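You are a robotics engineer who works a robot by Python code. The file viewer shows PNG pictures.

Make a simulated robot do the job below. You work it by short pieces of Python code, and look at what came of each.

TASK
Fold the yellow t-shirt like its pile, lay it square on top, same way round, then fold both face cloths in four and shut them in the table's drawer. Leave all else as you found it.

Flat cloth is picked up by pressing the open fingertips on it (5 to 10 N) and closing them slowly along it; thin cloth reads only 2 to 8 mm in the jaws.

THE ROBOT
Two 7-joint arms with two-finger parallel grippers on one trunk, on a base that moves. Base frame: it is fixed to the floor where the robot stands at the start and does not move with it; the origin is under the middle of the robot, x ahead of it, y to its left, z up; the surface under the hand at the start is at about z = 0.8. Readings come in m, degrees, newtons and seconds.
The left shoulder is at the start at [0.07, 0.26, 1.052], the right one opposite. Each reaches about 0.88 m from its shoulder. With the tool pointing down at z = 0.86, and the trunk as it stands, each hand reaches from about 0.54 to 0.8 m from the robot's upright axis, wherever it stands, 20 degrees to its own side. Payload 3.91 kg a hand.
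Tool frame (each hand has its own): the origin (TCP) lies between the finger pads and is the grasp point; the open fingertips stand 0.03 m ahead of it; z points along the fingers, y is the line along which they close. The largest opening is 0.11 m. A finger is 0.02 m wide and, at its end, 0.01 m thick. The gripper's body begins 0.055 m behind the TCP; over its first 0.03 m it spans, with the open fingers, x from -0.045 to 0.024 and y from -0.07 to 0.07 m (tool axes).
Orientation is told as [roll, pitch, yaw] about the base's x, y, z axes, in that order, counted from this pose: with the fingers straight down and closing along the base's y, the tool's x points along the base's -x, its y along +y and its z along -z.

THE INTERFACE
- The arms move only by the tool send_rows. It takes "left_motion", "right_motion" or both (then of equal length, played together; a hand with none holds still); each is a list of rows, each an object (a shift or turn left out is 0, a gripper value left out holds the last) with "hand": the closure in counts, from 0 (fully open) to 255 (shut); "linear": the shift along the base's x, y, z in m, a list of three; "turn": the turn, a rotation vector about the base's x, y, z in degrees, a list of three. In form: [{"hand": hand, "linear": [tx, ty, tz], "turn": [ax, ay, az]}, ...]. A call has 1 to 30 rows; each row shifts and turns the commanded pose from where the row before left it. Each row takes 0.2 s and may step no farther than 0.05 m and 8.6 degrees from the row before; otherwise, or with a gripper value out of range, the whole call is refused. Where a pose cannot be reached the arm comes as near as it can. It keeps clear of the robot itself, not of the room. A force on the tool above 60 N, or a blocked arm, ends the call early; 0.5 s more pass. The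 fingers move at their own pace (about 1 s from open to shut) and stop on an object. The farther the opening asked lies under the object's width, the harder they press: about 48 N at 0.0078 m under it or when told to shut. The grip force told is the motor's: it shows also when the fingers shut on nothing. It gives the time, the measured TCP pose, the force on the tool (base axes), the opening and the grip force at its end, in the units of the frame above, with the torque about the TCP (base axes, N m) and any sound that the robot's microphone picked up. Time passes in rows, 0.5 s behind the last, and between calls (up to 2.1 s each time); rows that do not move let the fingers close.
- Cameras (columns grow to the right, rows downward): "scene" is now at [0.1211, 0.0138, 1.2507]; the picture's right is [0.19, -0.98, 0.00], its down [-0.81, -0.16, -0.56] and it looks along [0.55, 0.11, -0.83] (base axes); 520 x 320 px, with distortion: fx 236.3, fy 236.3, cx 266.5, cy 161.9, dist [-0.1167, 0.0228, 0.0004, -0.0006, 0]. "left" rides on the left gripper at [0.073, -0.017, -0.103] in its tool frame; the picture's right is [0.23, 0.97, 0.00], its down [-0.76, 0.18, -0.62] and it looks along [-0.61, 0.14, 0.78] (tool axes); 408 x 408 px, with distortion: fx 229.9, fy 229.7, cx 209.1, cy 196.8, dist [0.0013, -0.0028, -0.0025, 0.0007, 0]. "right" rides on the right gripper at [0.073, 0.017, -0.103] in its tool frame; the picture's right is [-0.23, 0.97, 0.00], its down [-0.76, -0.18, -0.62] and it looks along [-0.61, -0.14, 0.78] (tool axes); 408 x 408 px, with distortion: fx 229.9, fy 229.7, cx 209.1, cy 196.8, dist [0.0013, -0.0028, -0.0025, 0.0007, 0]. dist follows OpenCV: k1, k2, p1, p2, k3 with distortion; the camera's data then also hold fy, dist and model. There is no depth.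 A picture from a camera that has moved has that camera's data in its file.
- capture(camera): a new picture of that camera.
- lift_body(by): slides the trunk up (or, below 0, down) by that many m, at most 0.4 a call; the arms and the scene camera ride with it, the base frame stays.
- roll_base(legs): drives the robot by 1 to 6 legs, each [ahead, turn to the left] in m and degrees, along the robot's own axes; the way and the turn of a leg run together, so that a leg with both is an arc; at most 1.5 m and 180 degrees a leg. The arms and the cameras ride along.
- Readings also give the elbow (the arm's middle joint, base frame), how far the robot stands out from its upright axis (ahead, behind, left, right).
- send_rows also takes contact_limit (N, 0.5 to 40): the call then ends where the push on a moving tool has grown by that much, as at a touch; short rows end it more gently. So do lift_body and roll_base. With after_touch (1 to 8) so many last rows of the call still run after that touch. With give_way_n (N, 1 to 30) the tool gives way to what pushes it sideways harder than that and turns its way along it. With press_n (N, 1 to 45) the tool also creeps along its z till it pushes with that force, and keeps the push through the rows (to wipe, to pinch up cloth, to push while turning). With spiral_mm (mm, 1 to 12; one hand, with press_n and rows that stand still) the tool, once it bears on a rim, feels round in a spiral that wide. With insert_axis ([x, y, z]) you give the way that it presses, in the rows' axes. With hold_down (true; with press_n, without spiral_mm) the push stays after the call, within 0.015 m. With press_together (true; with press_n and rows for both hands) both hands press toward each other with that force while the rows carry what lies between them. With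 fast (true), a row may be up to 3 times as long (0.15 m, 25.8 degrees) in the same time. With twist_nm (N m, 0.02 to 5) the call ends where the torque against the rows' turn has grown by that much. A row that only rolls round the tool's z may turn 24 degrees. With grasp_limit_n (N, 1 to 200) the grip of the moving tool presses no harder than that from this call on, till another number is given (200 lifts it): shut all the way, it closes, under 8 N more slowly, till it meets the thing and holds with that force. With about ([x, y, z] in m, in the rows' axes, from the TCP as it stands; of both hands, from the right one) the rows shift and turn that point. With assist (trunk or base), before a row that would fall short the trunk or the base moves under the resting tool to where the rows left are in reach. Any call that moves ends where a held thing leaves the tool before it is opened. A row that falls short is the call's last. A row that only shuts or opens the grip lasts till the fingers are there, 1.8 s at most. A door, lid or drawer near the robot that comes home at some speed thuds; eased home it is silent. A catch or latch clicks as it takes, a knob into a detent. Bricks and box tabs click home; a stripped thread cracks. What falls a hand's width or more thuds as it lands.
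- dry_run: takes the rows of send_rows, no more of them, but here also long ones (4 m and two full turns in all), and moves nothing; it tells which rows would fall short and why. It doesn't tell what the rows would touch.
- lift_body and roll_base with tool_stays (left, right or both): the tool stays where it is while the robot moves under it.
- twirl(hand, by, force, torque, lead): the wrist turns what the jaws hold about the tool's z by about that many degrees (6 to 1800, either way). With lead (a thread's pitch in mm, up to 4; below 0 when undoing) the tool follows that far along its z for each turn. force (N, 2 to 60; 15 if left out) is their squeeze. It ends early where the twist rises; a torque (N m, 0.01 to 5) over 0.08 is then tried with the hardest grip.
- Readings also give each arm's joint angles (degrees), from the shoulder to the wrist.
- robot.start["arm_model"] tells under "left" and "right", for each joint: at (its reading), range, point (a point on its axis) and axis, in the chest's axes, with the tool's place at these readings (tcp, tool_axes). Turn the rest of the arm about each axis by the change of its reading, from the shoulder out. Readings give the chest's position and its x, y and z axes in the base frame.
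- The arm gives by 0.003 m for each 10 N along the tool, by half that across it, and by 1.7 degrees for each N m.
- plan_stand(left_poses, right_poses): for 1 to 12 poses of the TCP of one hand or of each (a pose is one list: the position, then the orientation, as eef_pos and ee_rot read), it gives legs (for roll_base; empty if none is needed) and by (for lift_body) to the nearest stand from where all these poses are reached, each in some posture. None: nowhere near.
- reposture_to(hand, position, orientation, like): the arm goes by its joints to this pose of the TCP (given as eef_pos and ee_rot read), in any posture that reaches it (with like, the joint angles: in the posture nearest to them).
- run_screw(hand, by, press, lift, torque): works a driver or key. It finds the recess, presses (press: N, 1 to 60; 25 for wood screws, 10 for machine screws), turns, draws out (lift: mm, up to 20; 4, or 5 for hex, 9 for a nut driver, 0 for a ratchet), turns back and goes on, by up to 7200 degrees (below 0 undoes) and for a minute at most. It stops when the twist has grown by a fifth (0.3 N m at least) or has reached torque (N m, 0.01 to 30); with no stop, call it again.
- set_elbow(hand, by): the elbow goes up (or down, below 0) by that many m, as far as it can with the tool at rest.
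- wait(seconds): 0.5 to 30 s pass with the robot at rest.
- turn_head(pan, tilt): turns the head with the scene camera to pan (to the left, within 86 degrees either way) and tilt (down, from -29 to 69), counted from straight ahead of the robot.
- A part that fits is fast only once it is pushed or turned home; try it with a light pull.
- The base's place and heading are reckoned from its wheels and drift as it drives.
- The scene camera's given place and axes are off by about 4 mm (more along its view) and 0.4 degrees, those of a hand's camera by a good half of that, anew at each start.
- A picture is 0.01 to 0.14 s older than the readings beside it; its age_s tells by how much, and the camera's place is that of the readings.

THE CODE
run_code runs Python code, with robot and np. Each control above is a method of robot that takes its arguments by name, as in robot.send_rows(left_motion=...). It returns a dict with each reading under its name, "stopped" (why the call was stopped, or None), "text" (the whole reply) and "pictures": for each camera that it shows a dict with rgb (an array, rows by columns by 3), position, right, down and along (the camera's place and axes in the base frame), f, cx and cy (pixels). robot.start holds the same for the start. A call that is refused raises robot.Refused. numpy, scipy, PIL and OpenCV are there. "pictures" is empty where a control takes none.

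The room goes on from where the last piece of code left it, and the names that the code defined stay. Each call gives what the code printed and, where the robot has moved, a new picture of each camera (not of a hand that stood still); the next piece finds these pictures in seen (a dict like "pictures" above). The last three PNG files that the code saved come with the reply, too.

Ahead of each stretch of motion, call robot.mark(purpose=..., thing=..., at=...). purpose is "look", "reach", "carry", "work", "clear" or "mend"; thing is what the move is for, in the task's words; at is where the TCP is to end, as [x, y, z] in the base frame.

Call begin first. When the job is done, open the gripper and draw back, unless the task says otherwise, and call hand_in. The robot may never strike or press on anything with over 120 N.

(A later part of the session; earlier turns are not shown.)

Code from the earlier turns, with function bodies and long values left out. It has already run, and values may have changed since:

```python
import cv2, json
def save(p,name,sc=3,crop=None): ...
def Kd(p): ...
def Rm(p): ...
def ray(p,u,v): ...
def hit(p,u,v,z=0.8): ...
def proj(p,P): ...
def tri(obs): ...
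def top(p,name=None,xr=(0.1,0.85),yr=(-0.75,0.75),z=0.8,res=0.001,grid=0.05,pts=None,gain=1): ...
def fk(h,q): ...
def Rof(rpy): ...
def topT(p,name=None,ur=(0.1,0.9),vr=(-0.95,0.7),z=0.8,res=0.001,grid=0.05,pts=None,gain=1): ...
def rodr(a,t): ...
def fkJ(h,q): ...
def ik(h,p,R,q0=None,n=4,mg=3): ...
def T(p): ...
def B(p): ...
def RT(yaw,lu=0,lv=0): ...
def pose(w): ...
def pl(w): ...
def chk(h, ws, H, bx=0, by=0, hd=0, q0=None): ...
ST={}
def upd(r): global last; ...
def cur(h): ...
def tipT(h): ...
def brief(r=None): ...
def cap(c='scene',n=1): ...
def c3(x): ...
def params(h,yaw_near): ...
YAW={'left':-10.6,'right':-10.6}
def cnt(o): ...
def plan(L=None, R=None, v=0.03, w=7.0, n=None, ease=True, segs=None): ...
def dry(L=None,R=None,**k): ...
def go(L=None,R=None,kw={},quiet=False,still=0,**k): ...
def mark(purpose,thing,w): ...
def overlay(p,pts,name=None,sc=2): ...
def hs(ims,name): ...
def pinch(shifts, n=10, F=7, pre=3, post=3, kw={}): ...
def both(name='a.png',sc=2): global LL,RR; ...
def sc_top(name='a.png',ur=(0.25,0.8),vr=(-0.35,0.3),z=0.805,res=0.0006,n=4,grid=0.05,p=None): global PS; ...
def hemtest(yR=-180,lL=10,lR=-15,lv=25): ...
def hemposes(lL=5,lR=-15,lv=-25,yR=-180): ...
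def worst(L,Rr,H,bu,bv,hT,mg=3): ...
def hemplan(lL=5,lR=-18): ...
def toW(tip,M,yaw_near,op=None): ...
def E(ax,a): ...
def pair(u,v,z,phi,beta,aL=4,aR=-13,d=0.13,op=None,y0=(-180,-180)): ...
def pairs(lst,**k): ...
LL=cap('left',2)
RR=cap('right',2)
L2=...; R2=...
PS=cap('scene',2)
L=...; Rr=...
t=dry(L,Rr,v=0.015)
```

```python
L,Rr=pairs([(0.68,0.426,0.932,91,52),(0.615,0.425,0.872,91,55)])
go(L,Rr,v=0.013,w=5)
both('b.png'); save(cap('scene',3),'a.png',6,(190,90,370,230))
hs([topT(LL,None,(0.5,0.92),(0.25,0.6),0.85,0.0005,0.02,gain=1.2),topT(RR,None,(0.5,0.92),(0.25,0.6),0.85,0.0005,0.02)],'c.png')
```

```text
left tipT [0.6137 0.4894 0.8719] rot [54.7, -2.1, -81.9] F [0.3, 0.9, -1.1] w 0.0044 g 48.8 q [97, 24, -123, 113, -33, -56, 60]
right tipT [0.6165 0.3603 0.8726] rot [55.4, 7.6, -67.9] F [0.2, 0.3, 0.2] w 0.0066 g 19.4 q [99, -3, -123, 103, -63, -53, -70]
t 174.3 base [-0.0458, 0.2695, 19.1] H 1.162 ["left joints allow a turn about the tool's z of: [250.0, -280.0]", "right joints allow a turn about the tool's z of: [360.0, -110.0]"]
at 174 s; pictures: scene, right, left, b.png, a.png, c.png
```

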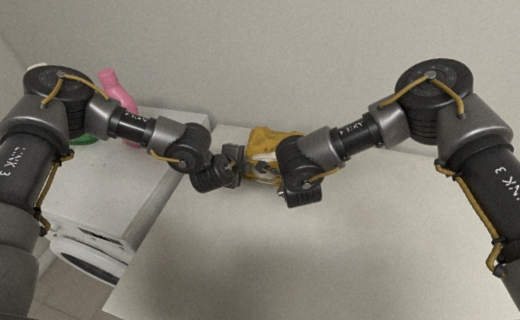

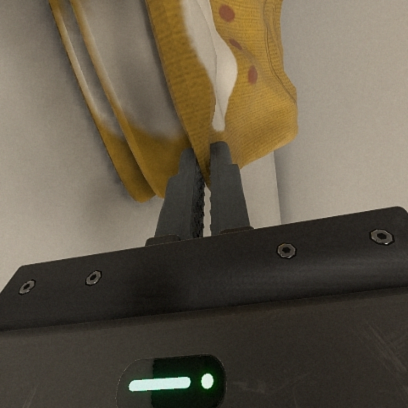

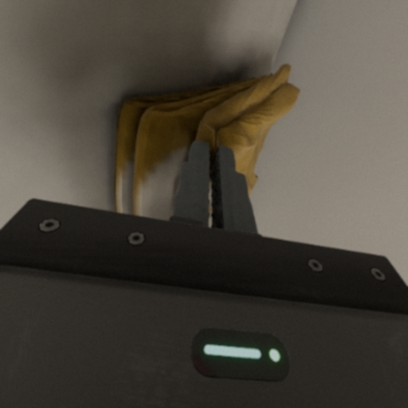

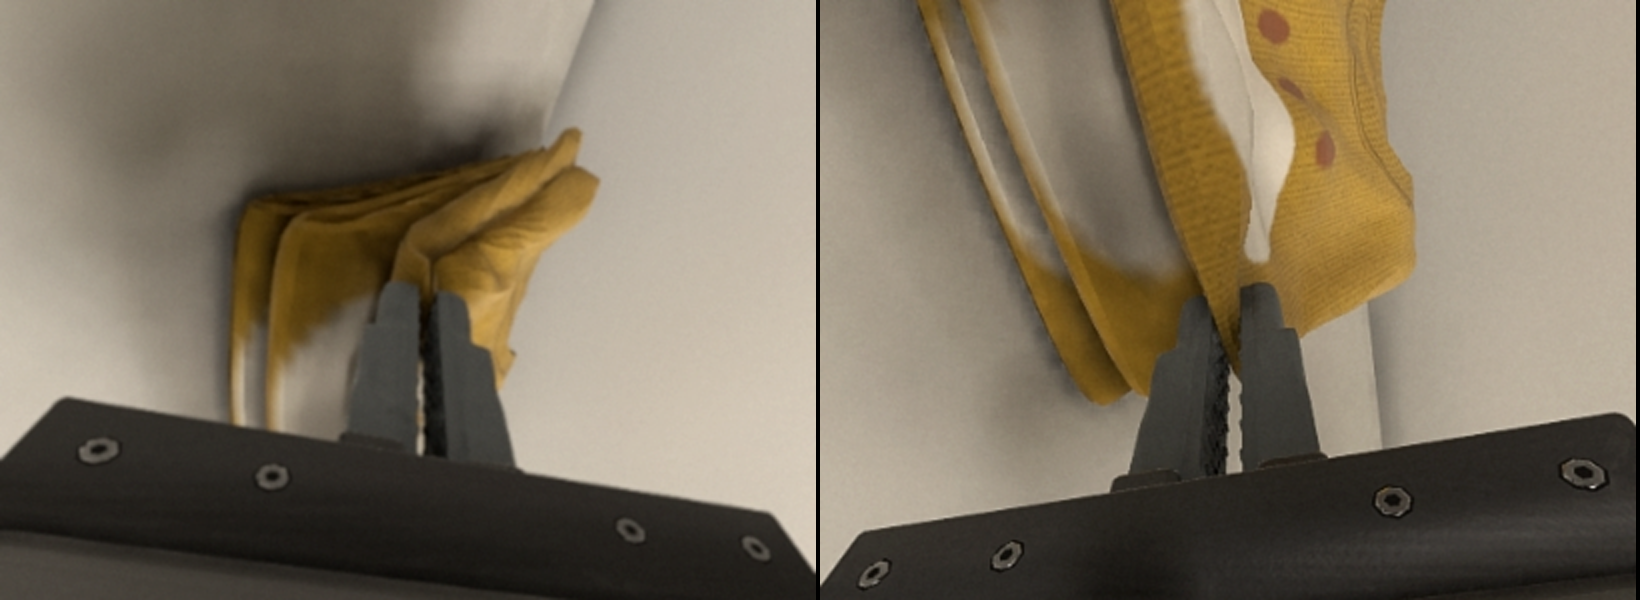

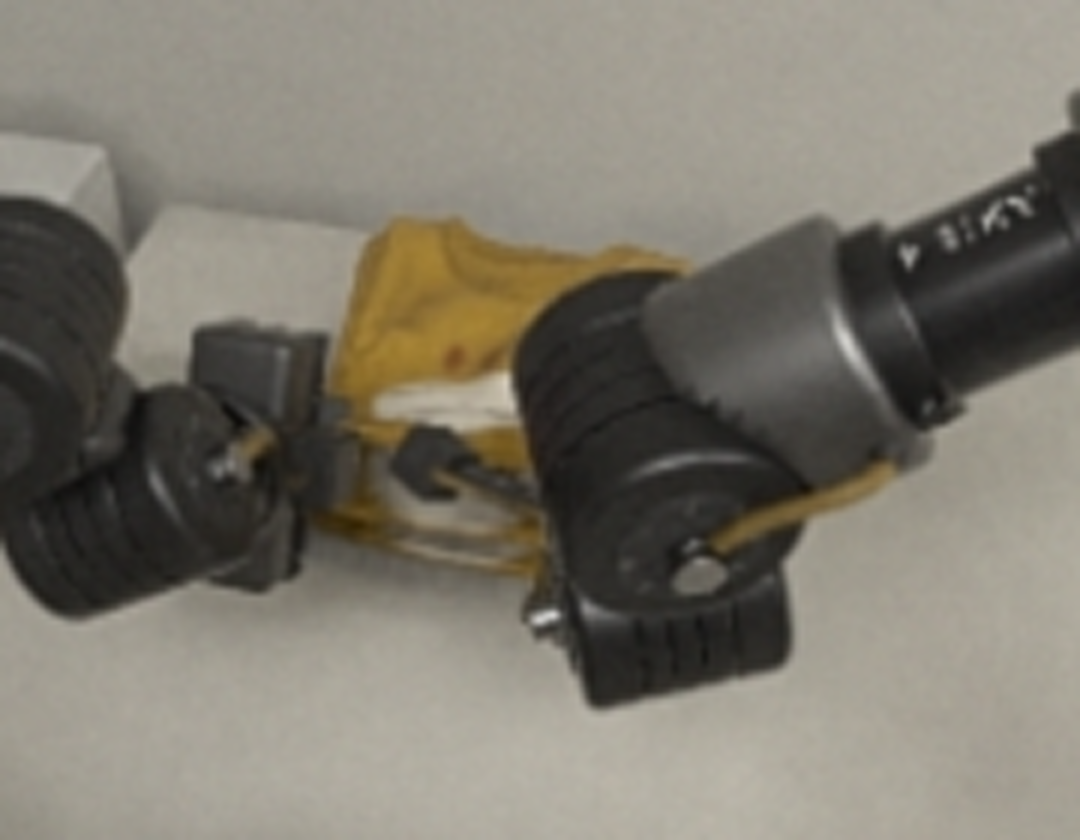

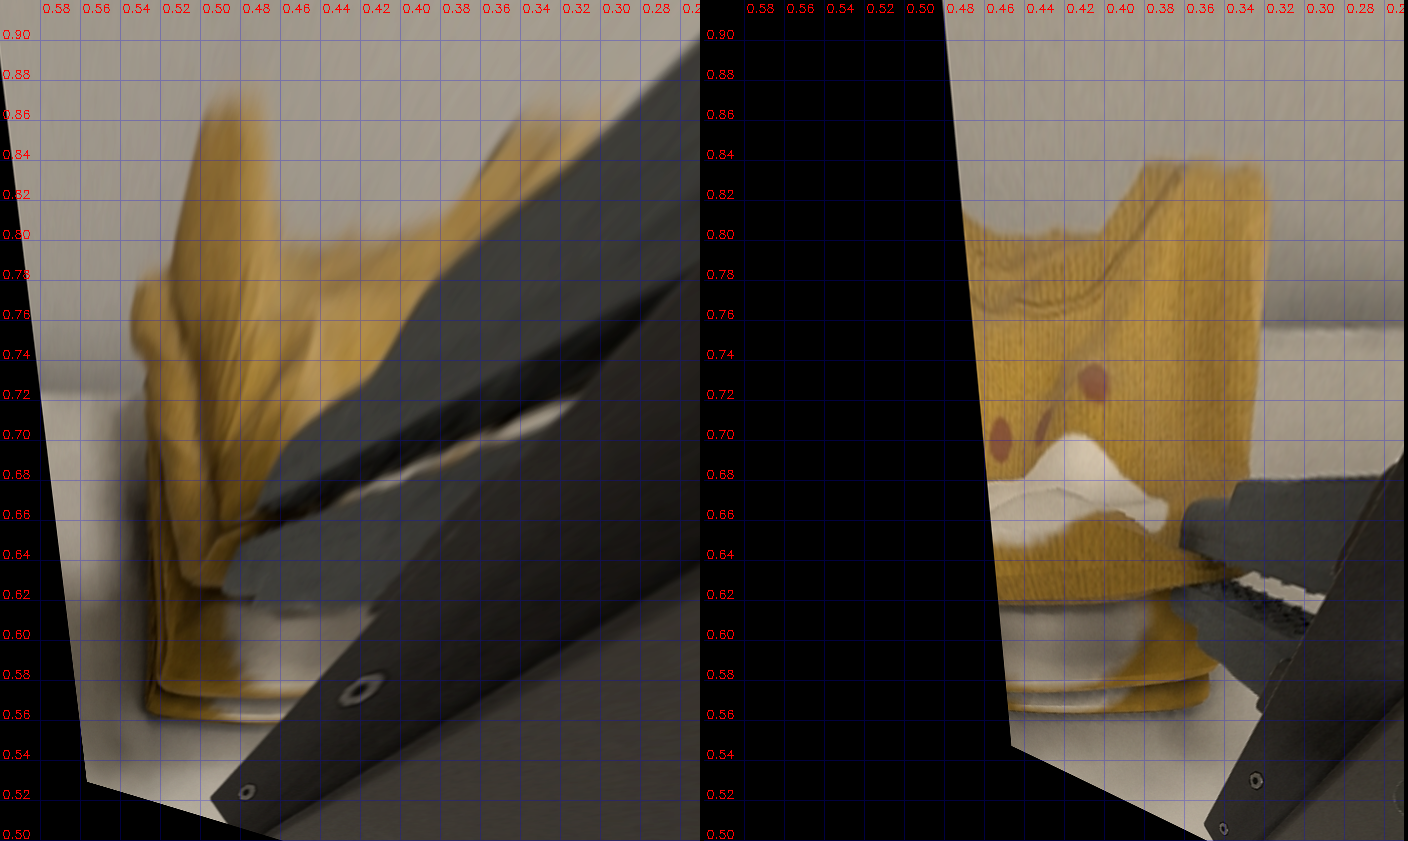

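```python
L,Rr=pairs([(0.603,0.425,0.856,91,57)])
go(L,Rr,n=4,quiet=True)
L,Rr=pairs([(0.601,0.425,0.860,91,57,{'op':0.026}),(0.555,0.425,0.885,91,55,{'op':0.03}),(0.50,0.425,0.97,91,25,{'op':0.04,'d':0.30})])
mark("clear","yellow t-shirt",L[-1])
t=dry(L,Rr,segs=[4,4,7])
go(L,Rr,segs=[4,4,7])
both('b.png'); PS=cap('scene',5); save(PS,'a.png',8,(210,100,340,200))
sc_top('c.png',ur=(0.5,0.92),vr=(0.25,0.6),z=0.85,res=0.0005,grid=0.02,p=PS);
```

```text
17 rows: every row is in reach
left tipT [0.4968 0.5754 0.9701] rot [25.0, -3.9, -80.0] F [-0.2, 0.7, -0.8] w 0.0411 g 0.1 q [117, 39, -112, 125, -64, -8, 75]
right tipT [0.5029 0.2756 0.9702] rot [26.0, 11.8, -72.6] F [0.3, 0.0, 0.3] w 0.0385 g 0.0 q [119, 14, -110, 128, -63, -14, -63]
t 179.9 base [-0.0458, 0.2695, 19.1] H 1.1624 ["left joints allow a turn about the tool's z of: [250.0, -90.0]", "right joints allow a turn about the tool's z of: [230.0, -110.0]"]
at 180 s; pictures: scene, right, left, b.png, a.png, c.png
```

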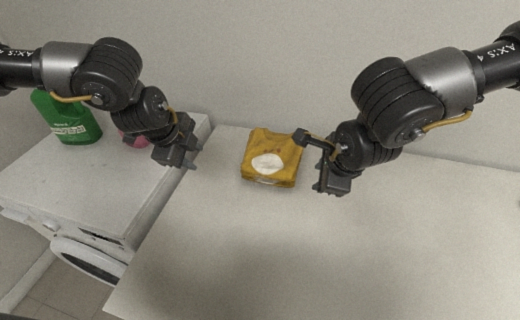

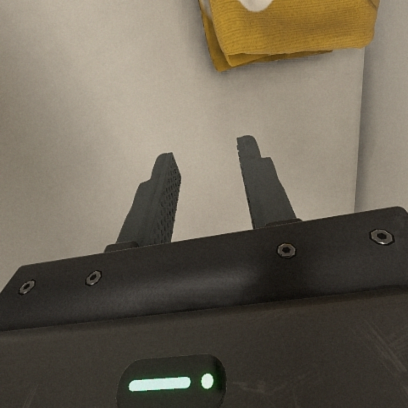

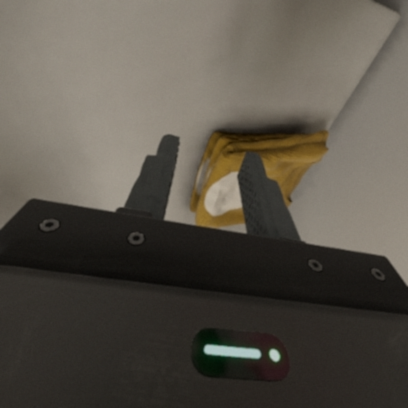

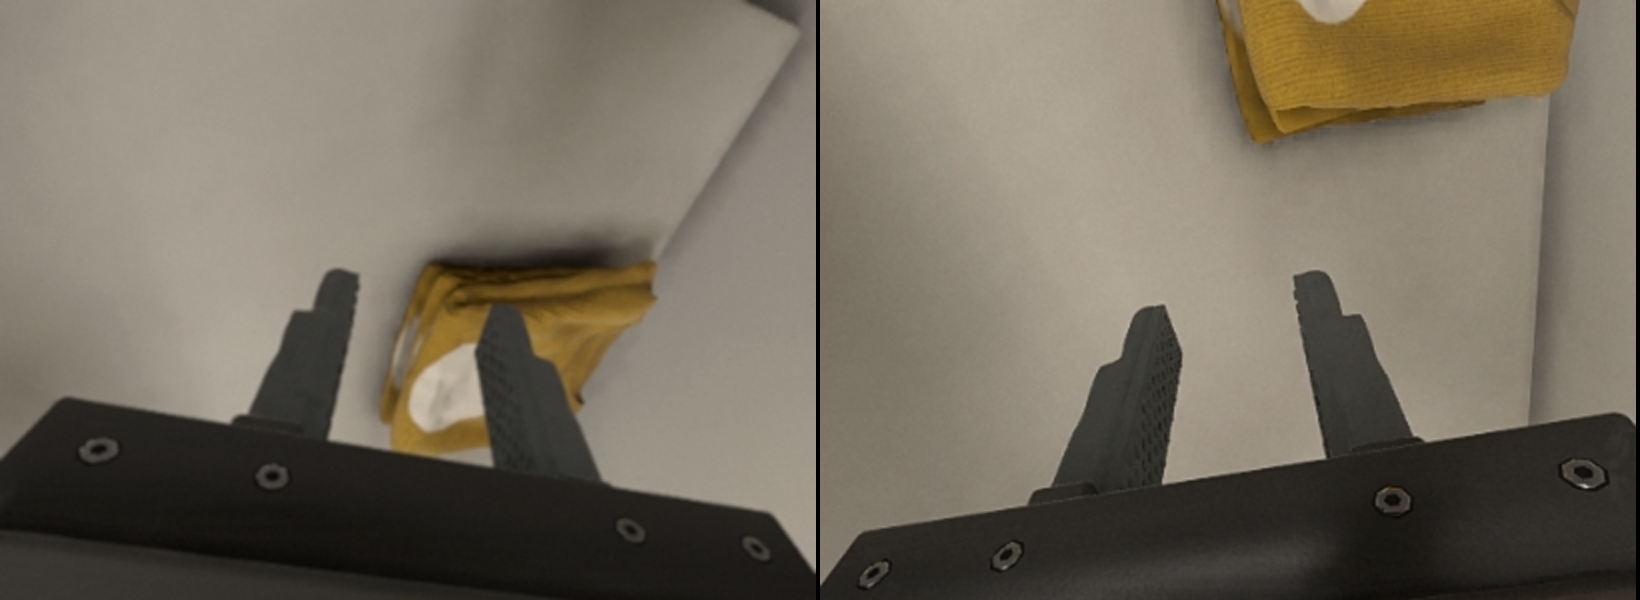

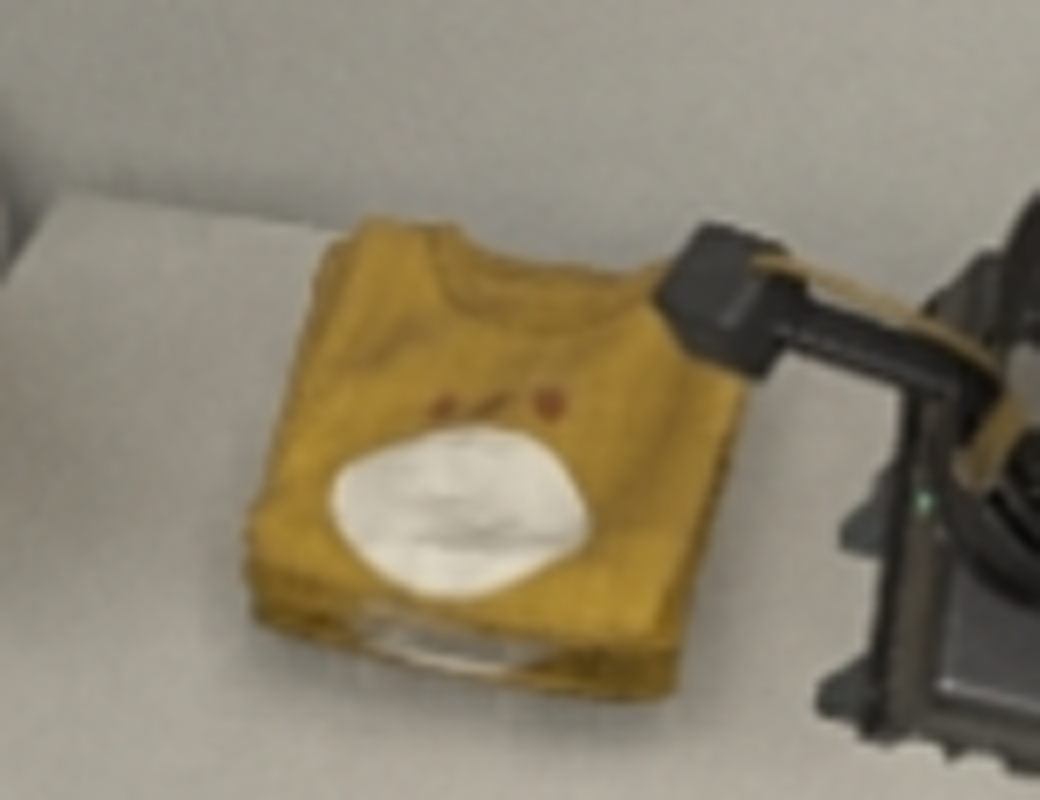

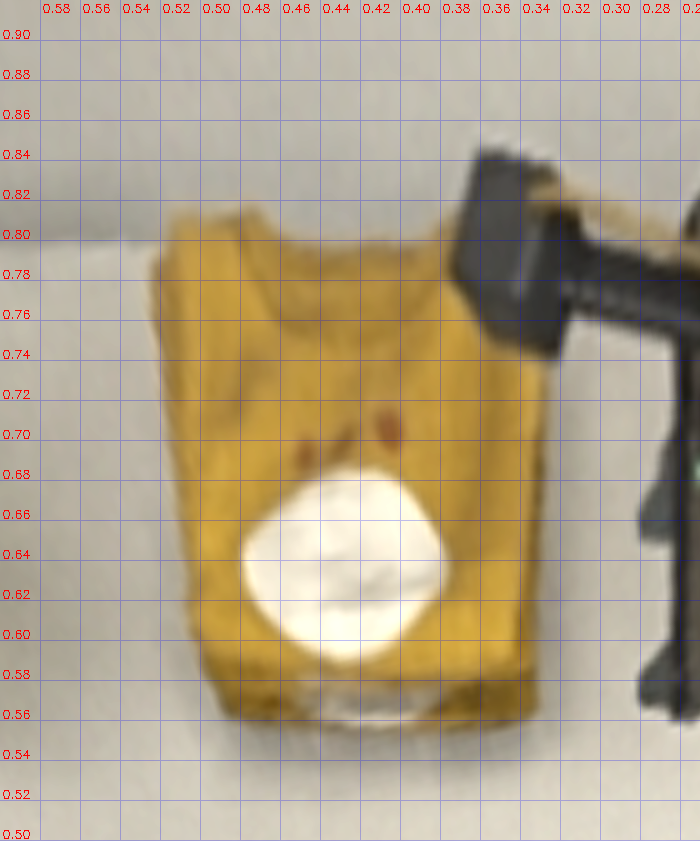

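```python
LL=cap('left',5); RR=cap('right',5)
def gain(im,g): return np.clip(im.astype(float)*g,0,255).astype(np.uint8)
hs([cv2.resize(gain(LL['rgb'][115:240,180:340],1.6),None,fx=5,fy=5,interpolation=cv2.INTER_CUBIC),cv2.resize(gain(RR['rgb'][0:90,190:390],1.3),None,fx=4,fy=4,interpolation=cv2.INTER_CUBIC)],'a.png')
def s8(x,y): return (PS,210+x/8-.44,100+y/8-.44)
for nm,o in [('near left',[s8(252,535),(LL,224,149)]),('near right',[s8(655,635),(RR,227,53),(LL,198,225)]),('far left top',[s8(368,222),(LL,327,149)]),('far left hem',[s8(325,252),(LL,327,133)]),('oval right',[s8(592,525),(RR,255,11)])]:
    X,res=tri(o); print(nm,np.round(T(X),3),res)
hs([topT(LL,None,(0.5,0.92),(0.25,0.6),0.85,0.0005,0.02,gain=1.5),topT(RR,None,(0.5,0.92),(0.25,0.6),0.85,0.0005,0.02)],'c.png')
```

```text
near left [0.604 0.497 0.846] [array([-0.6,  1.8]), array([3.7, 1.8])]
near right [0.59  0.343 0.853] [array([-2. ,  0.2]), array([3. , 4.8]), array([-0.6,  0.4])]
far left top [0.801 0.504 0.857] [array([0. , 0.2]), array([0.4, 0.1])]
far left hem [0.8   0.525 0.839] [array([-0. , -0.2]), array([-0.5, -0.1])]
oval right [0.587 0.364 0.911] [array([-0.5, -0.5]), array([-1. ,  2.8])]
at 180 s; pictures: a.png, c.png
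```

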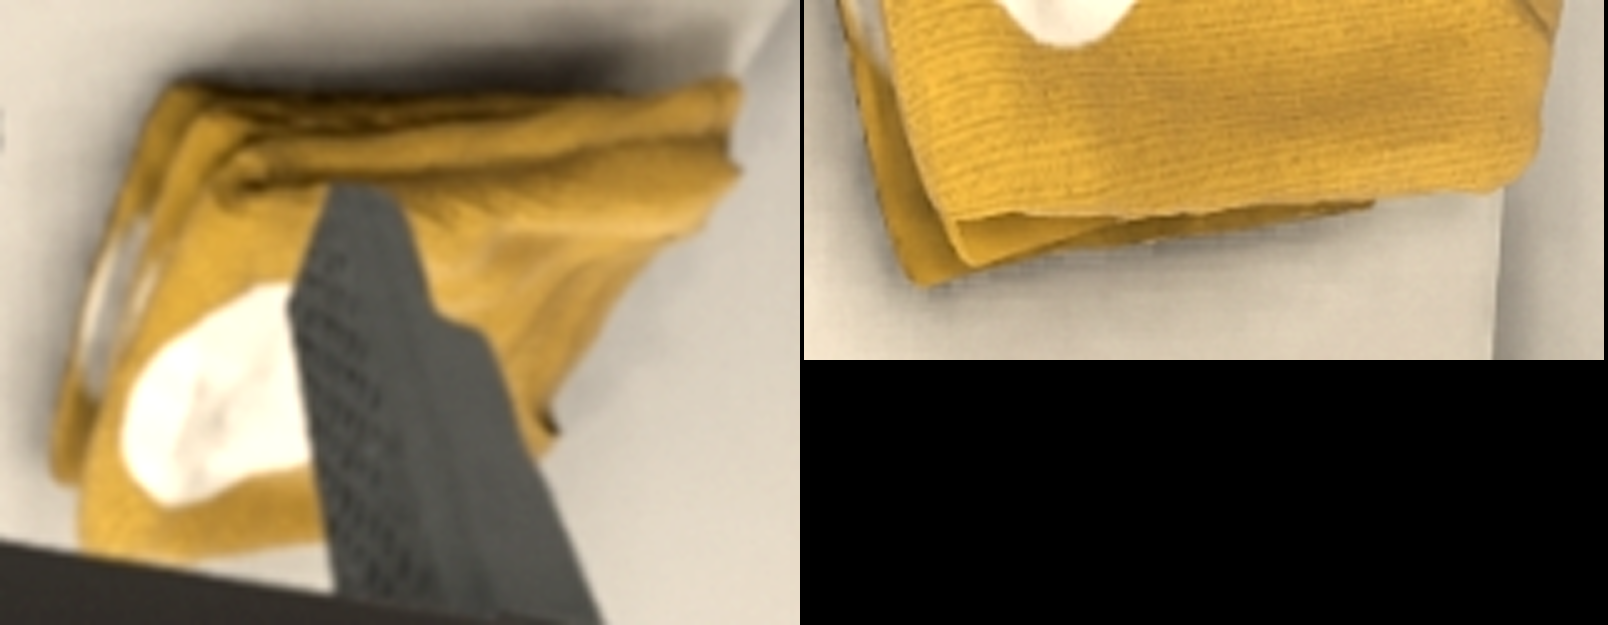

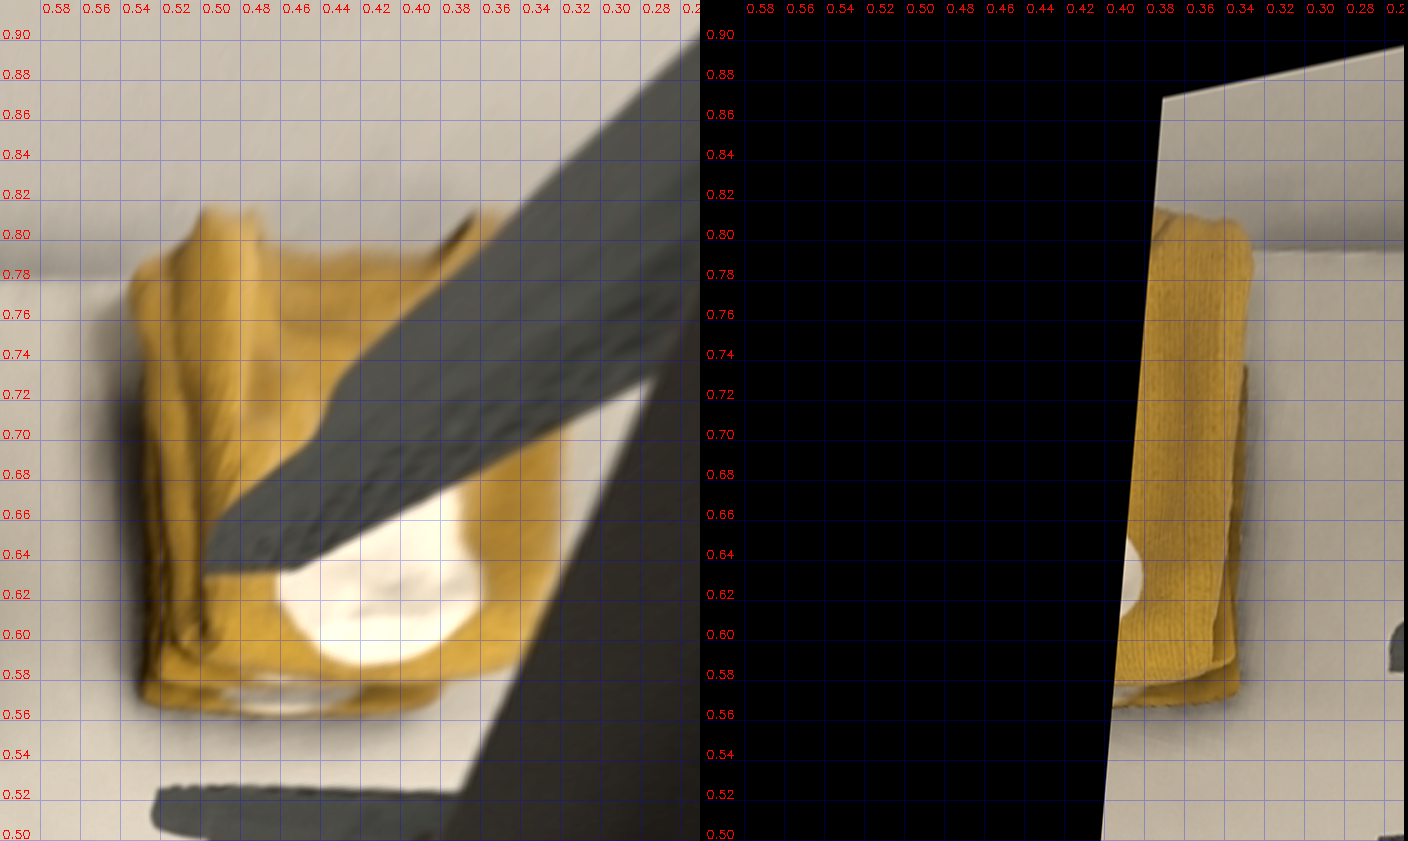

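```python
def baseT(): 
    b=ST['robot x, y, heading']; return np.r_[T([b[0],b[1],0])[:2],b[2]-10.6]
def roll(legs,**k):
    h0=ST['robot x, y, heading'][2]; r=upd(robot.roll_base(legs=legs,**k)); d=ST['robot x, y, heading'][2]-h0
    for h in YAW:
        if k.get('tool_stays') not in (h,'both'): YAW[h]+=d
    brief(); print('baseT',np.round(baseT(),3)); return r
mark("reach","face cloths",(0.42,-0.40,0.97,-90))
roll([[-0.18,-40],[0,-66]])
upd(robot.turn_head(pan=28,tilt=42))
P7=cap('scene',3); save(P7,'a.png',3)
```

```text
left tipT [-0.034  -0.2527  0.97  ] rot [25.0, -3.9, 171.7] F [0.7, -0.1, -0.9] w 0.0411 g 0.0 q [117, 39, -112, 125, -64, -8, 75]
right tipT [-0.321  -0.1637  0.9698] rot [26.0, 11.8, 179.2] F [-0.1, -0.1, 0.4] w 0.0385 g 0.0 q [119, 14, -110, 129, -63, -14, -63]
t 185.2 base [-0.222, 0.2736, -89.0] H 1.1624 []
baseT [ -0.168   0.31  -99.6  ]
at 186 s; pictures: scene, right, left, a.png
```

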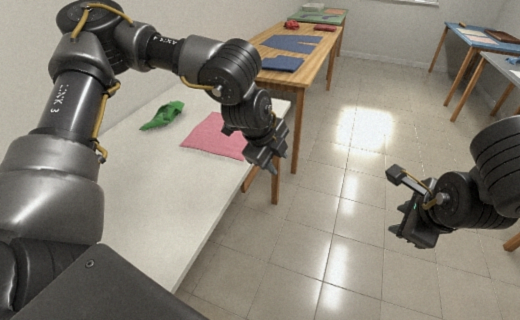

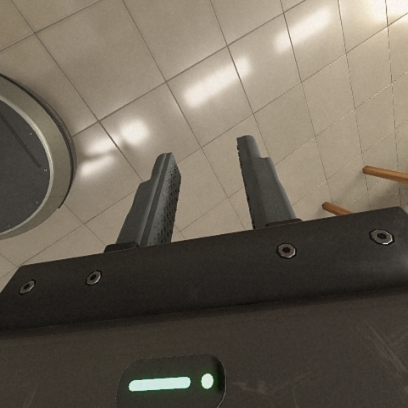

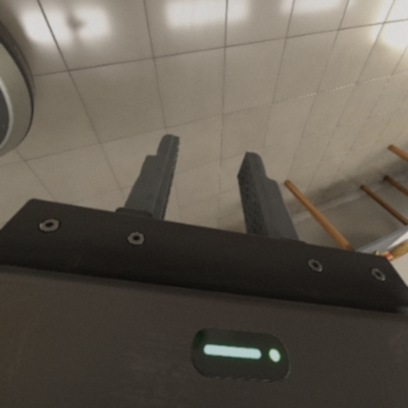

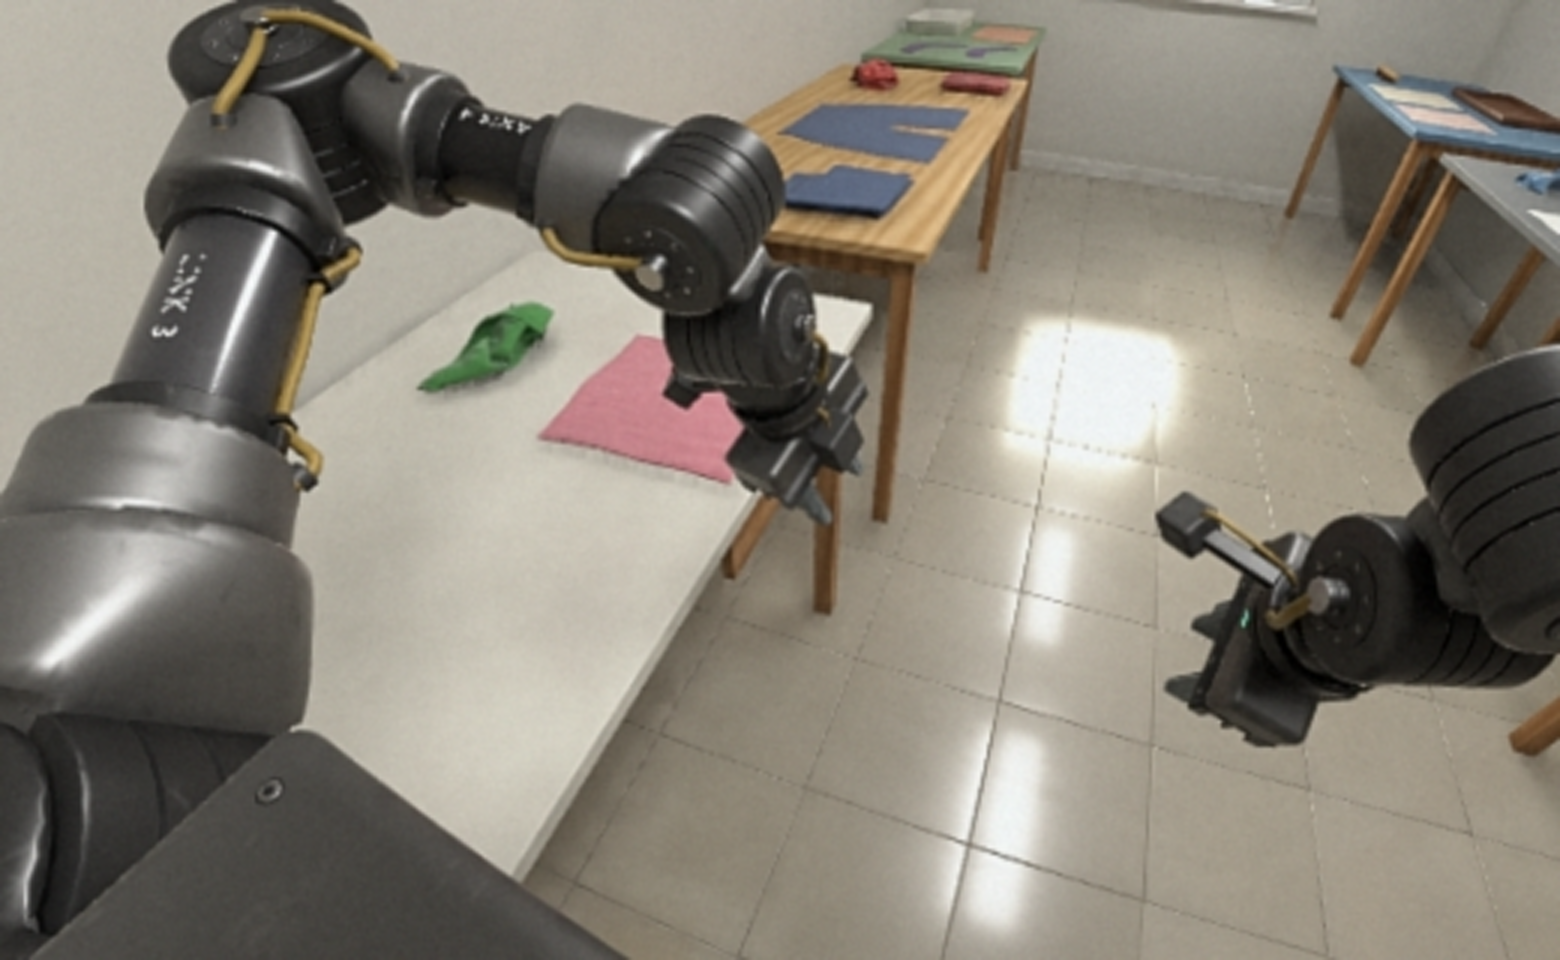

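```python
f=T(hit(P7,c3(881),c3(520),0)); print('leg foot',f)
r=T(ray(P7,c3(927),c3(255))); c=T(P7['position'])
for z in [0.8,0.85,0.9,0.95]: print(z,c+r*(z-c[2])/r[2])
print('my leg',T(hit(P7,c3(825),c3(612),0)),'corner',T(hit(P7,c3(872),c3(303),0.8)),'pink',T(hit(P7,c3(538),c3(437),0.803)),T(hit(P7,c3(730),c3(483),0.803)))
print('other',T(hit(P7,c3(1525),c3(752),0)),T(hit(P7,c3(1358),c3(362),0)))
```

```text
leg foot [ 0.07703517 -1.2182082   0.        ]
0.8 [ 0.03042593 -1.16219281  0.8       ]
0.85 [ 0.01495252 -1.04656542  0.85      ]
0.9 [-5.20893629e-04 -9.30938025e-01  9.00000000e-01]
0.95 [-0.0159943  -0.81531063  0.95      ]
my leg [ 0.1320105  -0.86383035  0.        ] corner [ 0.08488762 -0.92766181  0.8       ] pink [ 0.41818712 -0.41549885  0.803     ] [ 0.13625434 -0.41045467  0.803     ]
other [-1.50457385 -0.94278037  0.        ] [-1.55415907 -2.68971768  0.        ]
at 186 s; pictures: none, as the robot has not moved
```

```python
upd(robot.turn_head(pan=0,tilt=55))
roll([[0.74,0],[0.17,97]])
P8=cap('scene',4); save(P8,'a.png',3)
topT(P8,'b.png',(0.0,0.9),(-1.1,0.1),0.803,0.001);
```

```text
left tipT [ 0.3308 -0.3352  0.9703] rot [25.1, -3.9, -90.1] F [-0.2, 0.7, -0.5] w 0.0411 g 0.0 q [117, 39, -112, 125, -64, -8, 75]
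right tipT [ 0.2835 -0.6318  0.9696] rot [26.0, 11.8, -82.7] F [-0.1, -0.1, 0.4] w 0.0385 g 0.0 q [119, 14, -110, 129, -63, -14, -63]
t 196.0 base [-0.1023, -0.575, 9.3] H 1.1624 []
baseT [-0.206 -0.546 -1.3  ]
at 196 s; pictures: scene, right, left, a.png, b.png
```

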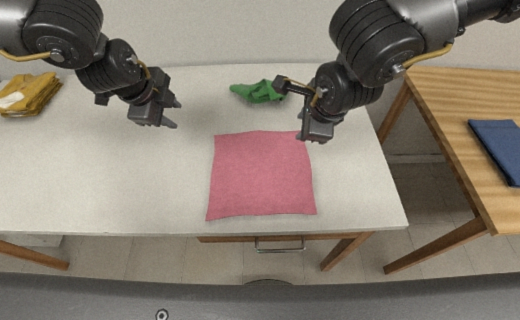

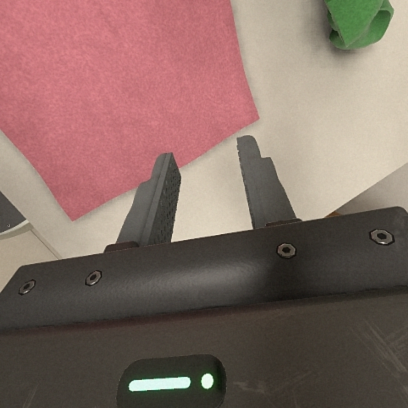

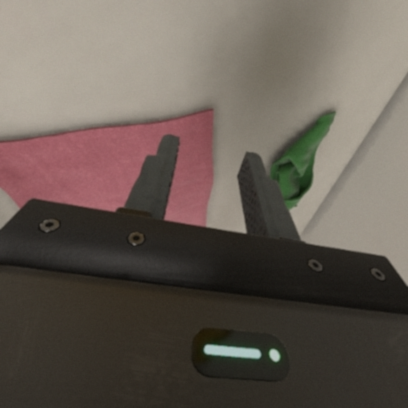

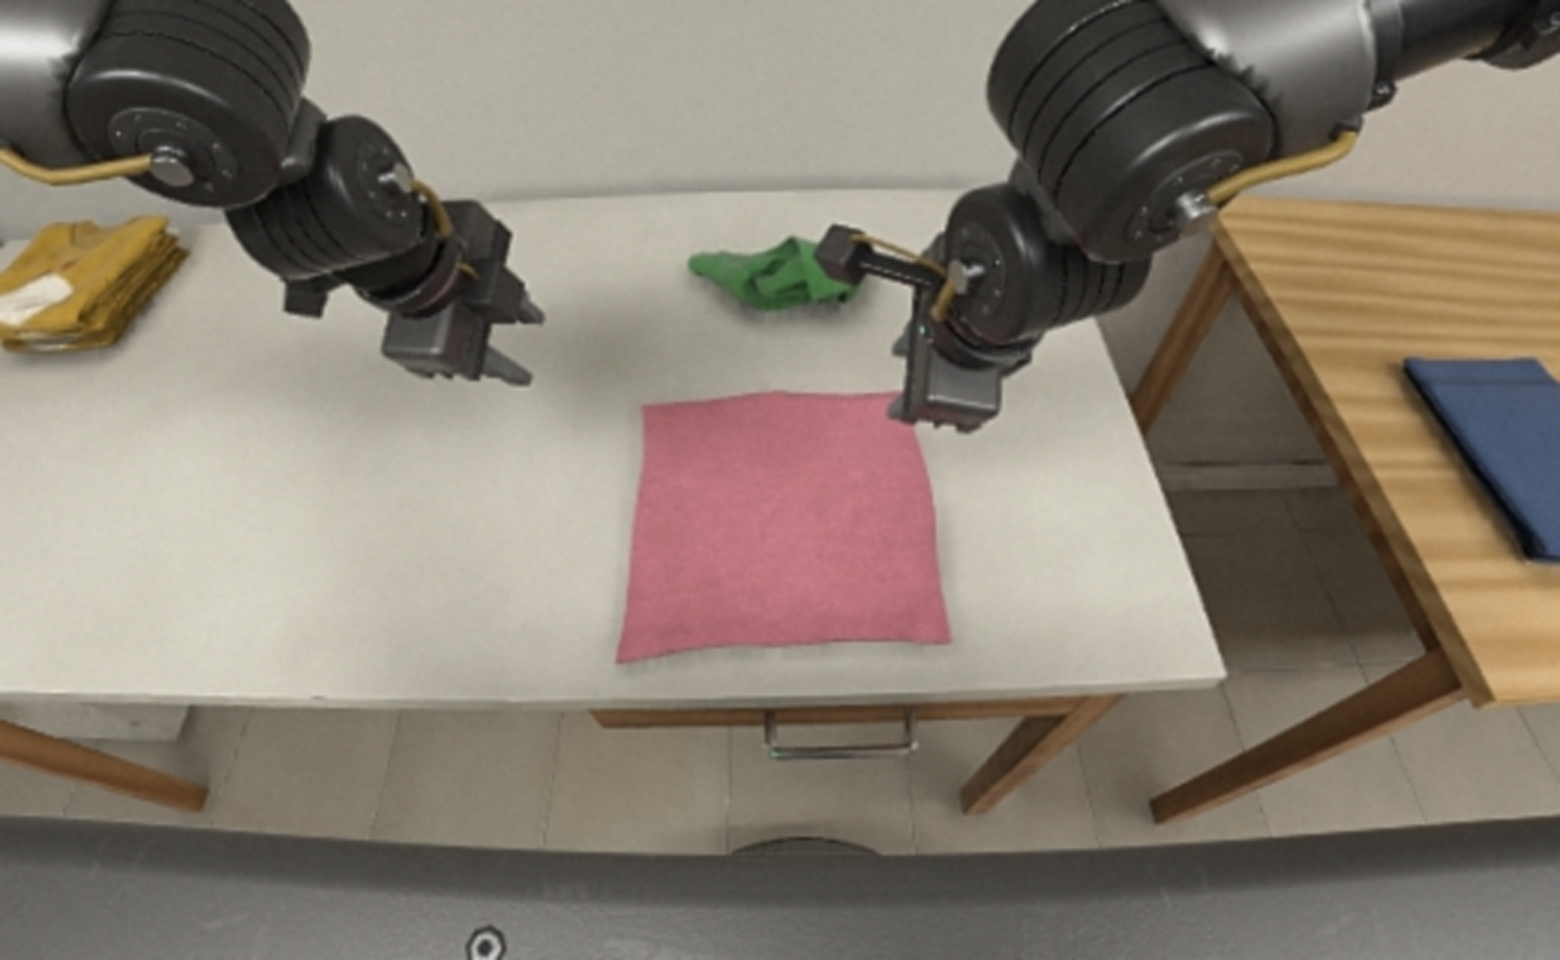

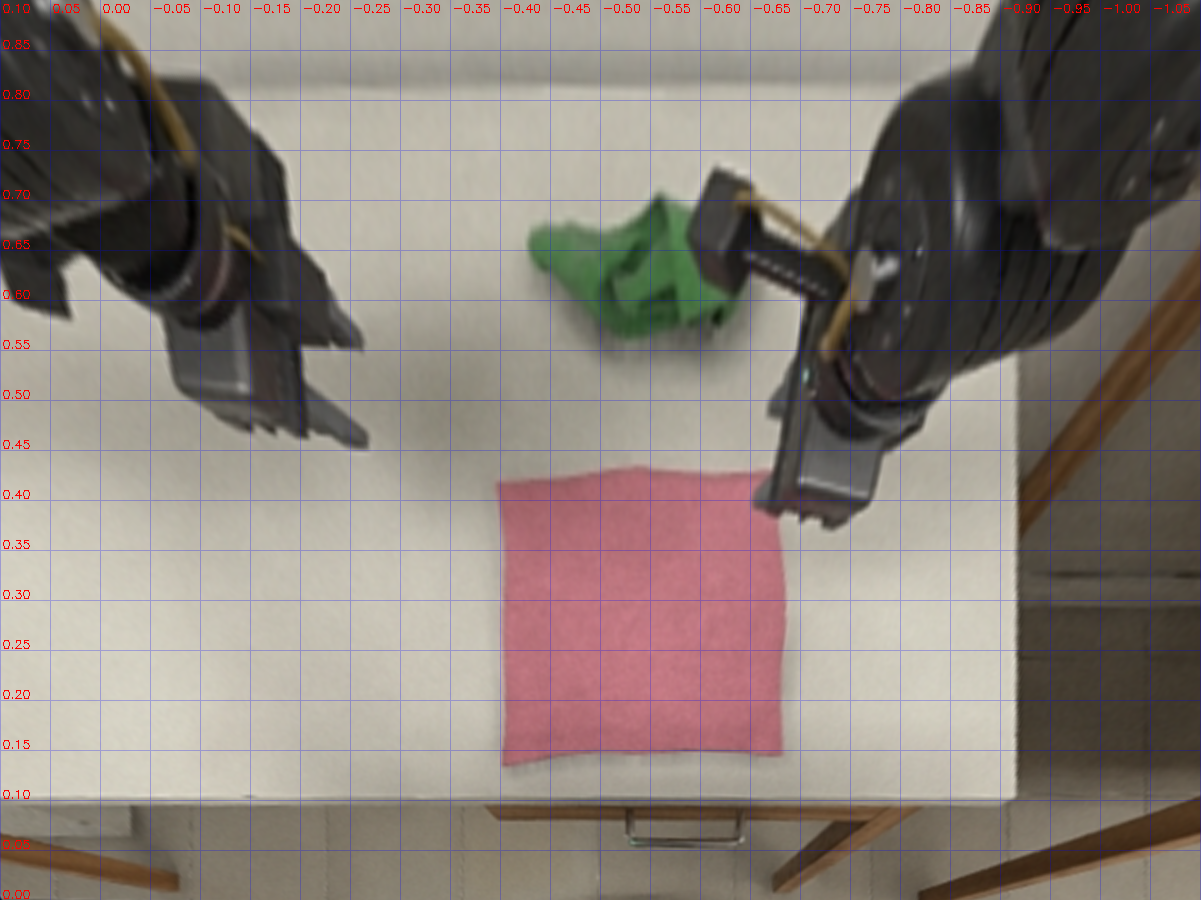

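```python
aL=[(0.39,-0.41,0.835,-88,0,0,0.03)]; aR=[(0.402,-0.66,0.835,-88,0,0,0.03)]
t=dry(aL+[(0.38,-0.41,0.803),(0.27,-0.412,0.87),(0.165,-0.414,0.81),(0.12,-0.414,0.81)],aR+[(0.39,-0.66,0.803),(0.28,-0.662,0.87),(0.175,-0.664,0.81),(0.13,-0.664,0.81)])
mark("reach","pink face cloth",aL[-1])
go(aL,aR)
both('b.png')
hs([topT(LL,None,(0.3,0.5),(-0.52,-0.32),0.803,0.0003,0.02,gain=1.5),topT(RR,None,(0.3,0.5),(-0.75,-0.55),0.803,0.0003,0.02)],'c.png')
sc_top(ur=(0.05,0.8),vr=(-0.85,-0.25),z=0.803,res=0.0008,grid=0.05);
```

```text
20 rows: every row is in reach
left tipT [ 0.3903 -0.41    0.8344] rot [0.0, 0.1, -77.4] F [-0.3, 0.5, -0.5] w 0.0312 g 0.1 q [99, 12, -117, 79, -66, 14, 70]
right tipT [ 0.4025 -0.6594  0.8343] rot [0.1, 0.2, -77.5] F [0.1, 0.0, 0.2] w 0.0297 g 0.1 q [101, 3, -123, 70, -61, 21, -114]
t 198.7 base [-0.1024, -0.575, 9.3] H 1.1629 ["left joints allow a turn about the tool's z of: [250.0, -110.0]", "right joints allow a turn about the tool's z of: [300.0, -70.0]"]
at 199 s; pictures: scene, right, left, b.png, c.png, a.png
```

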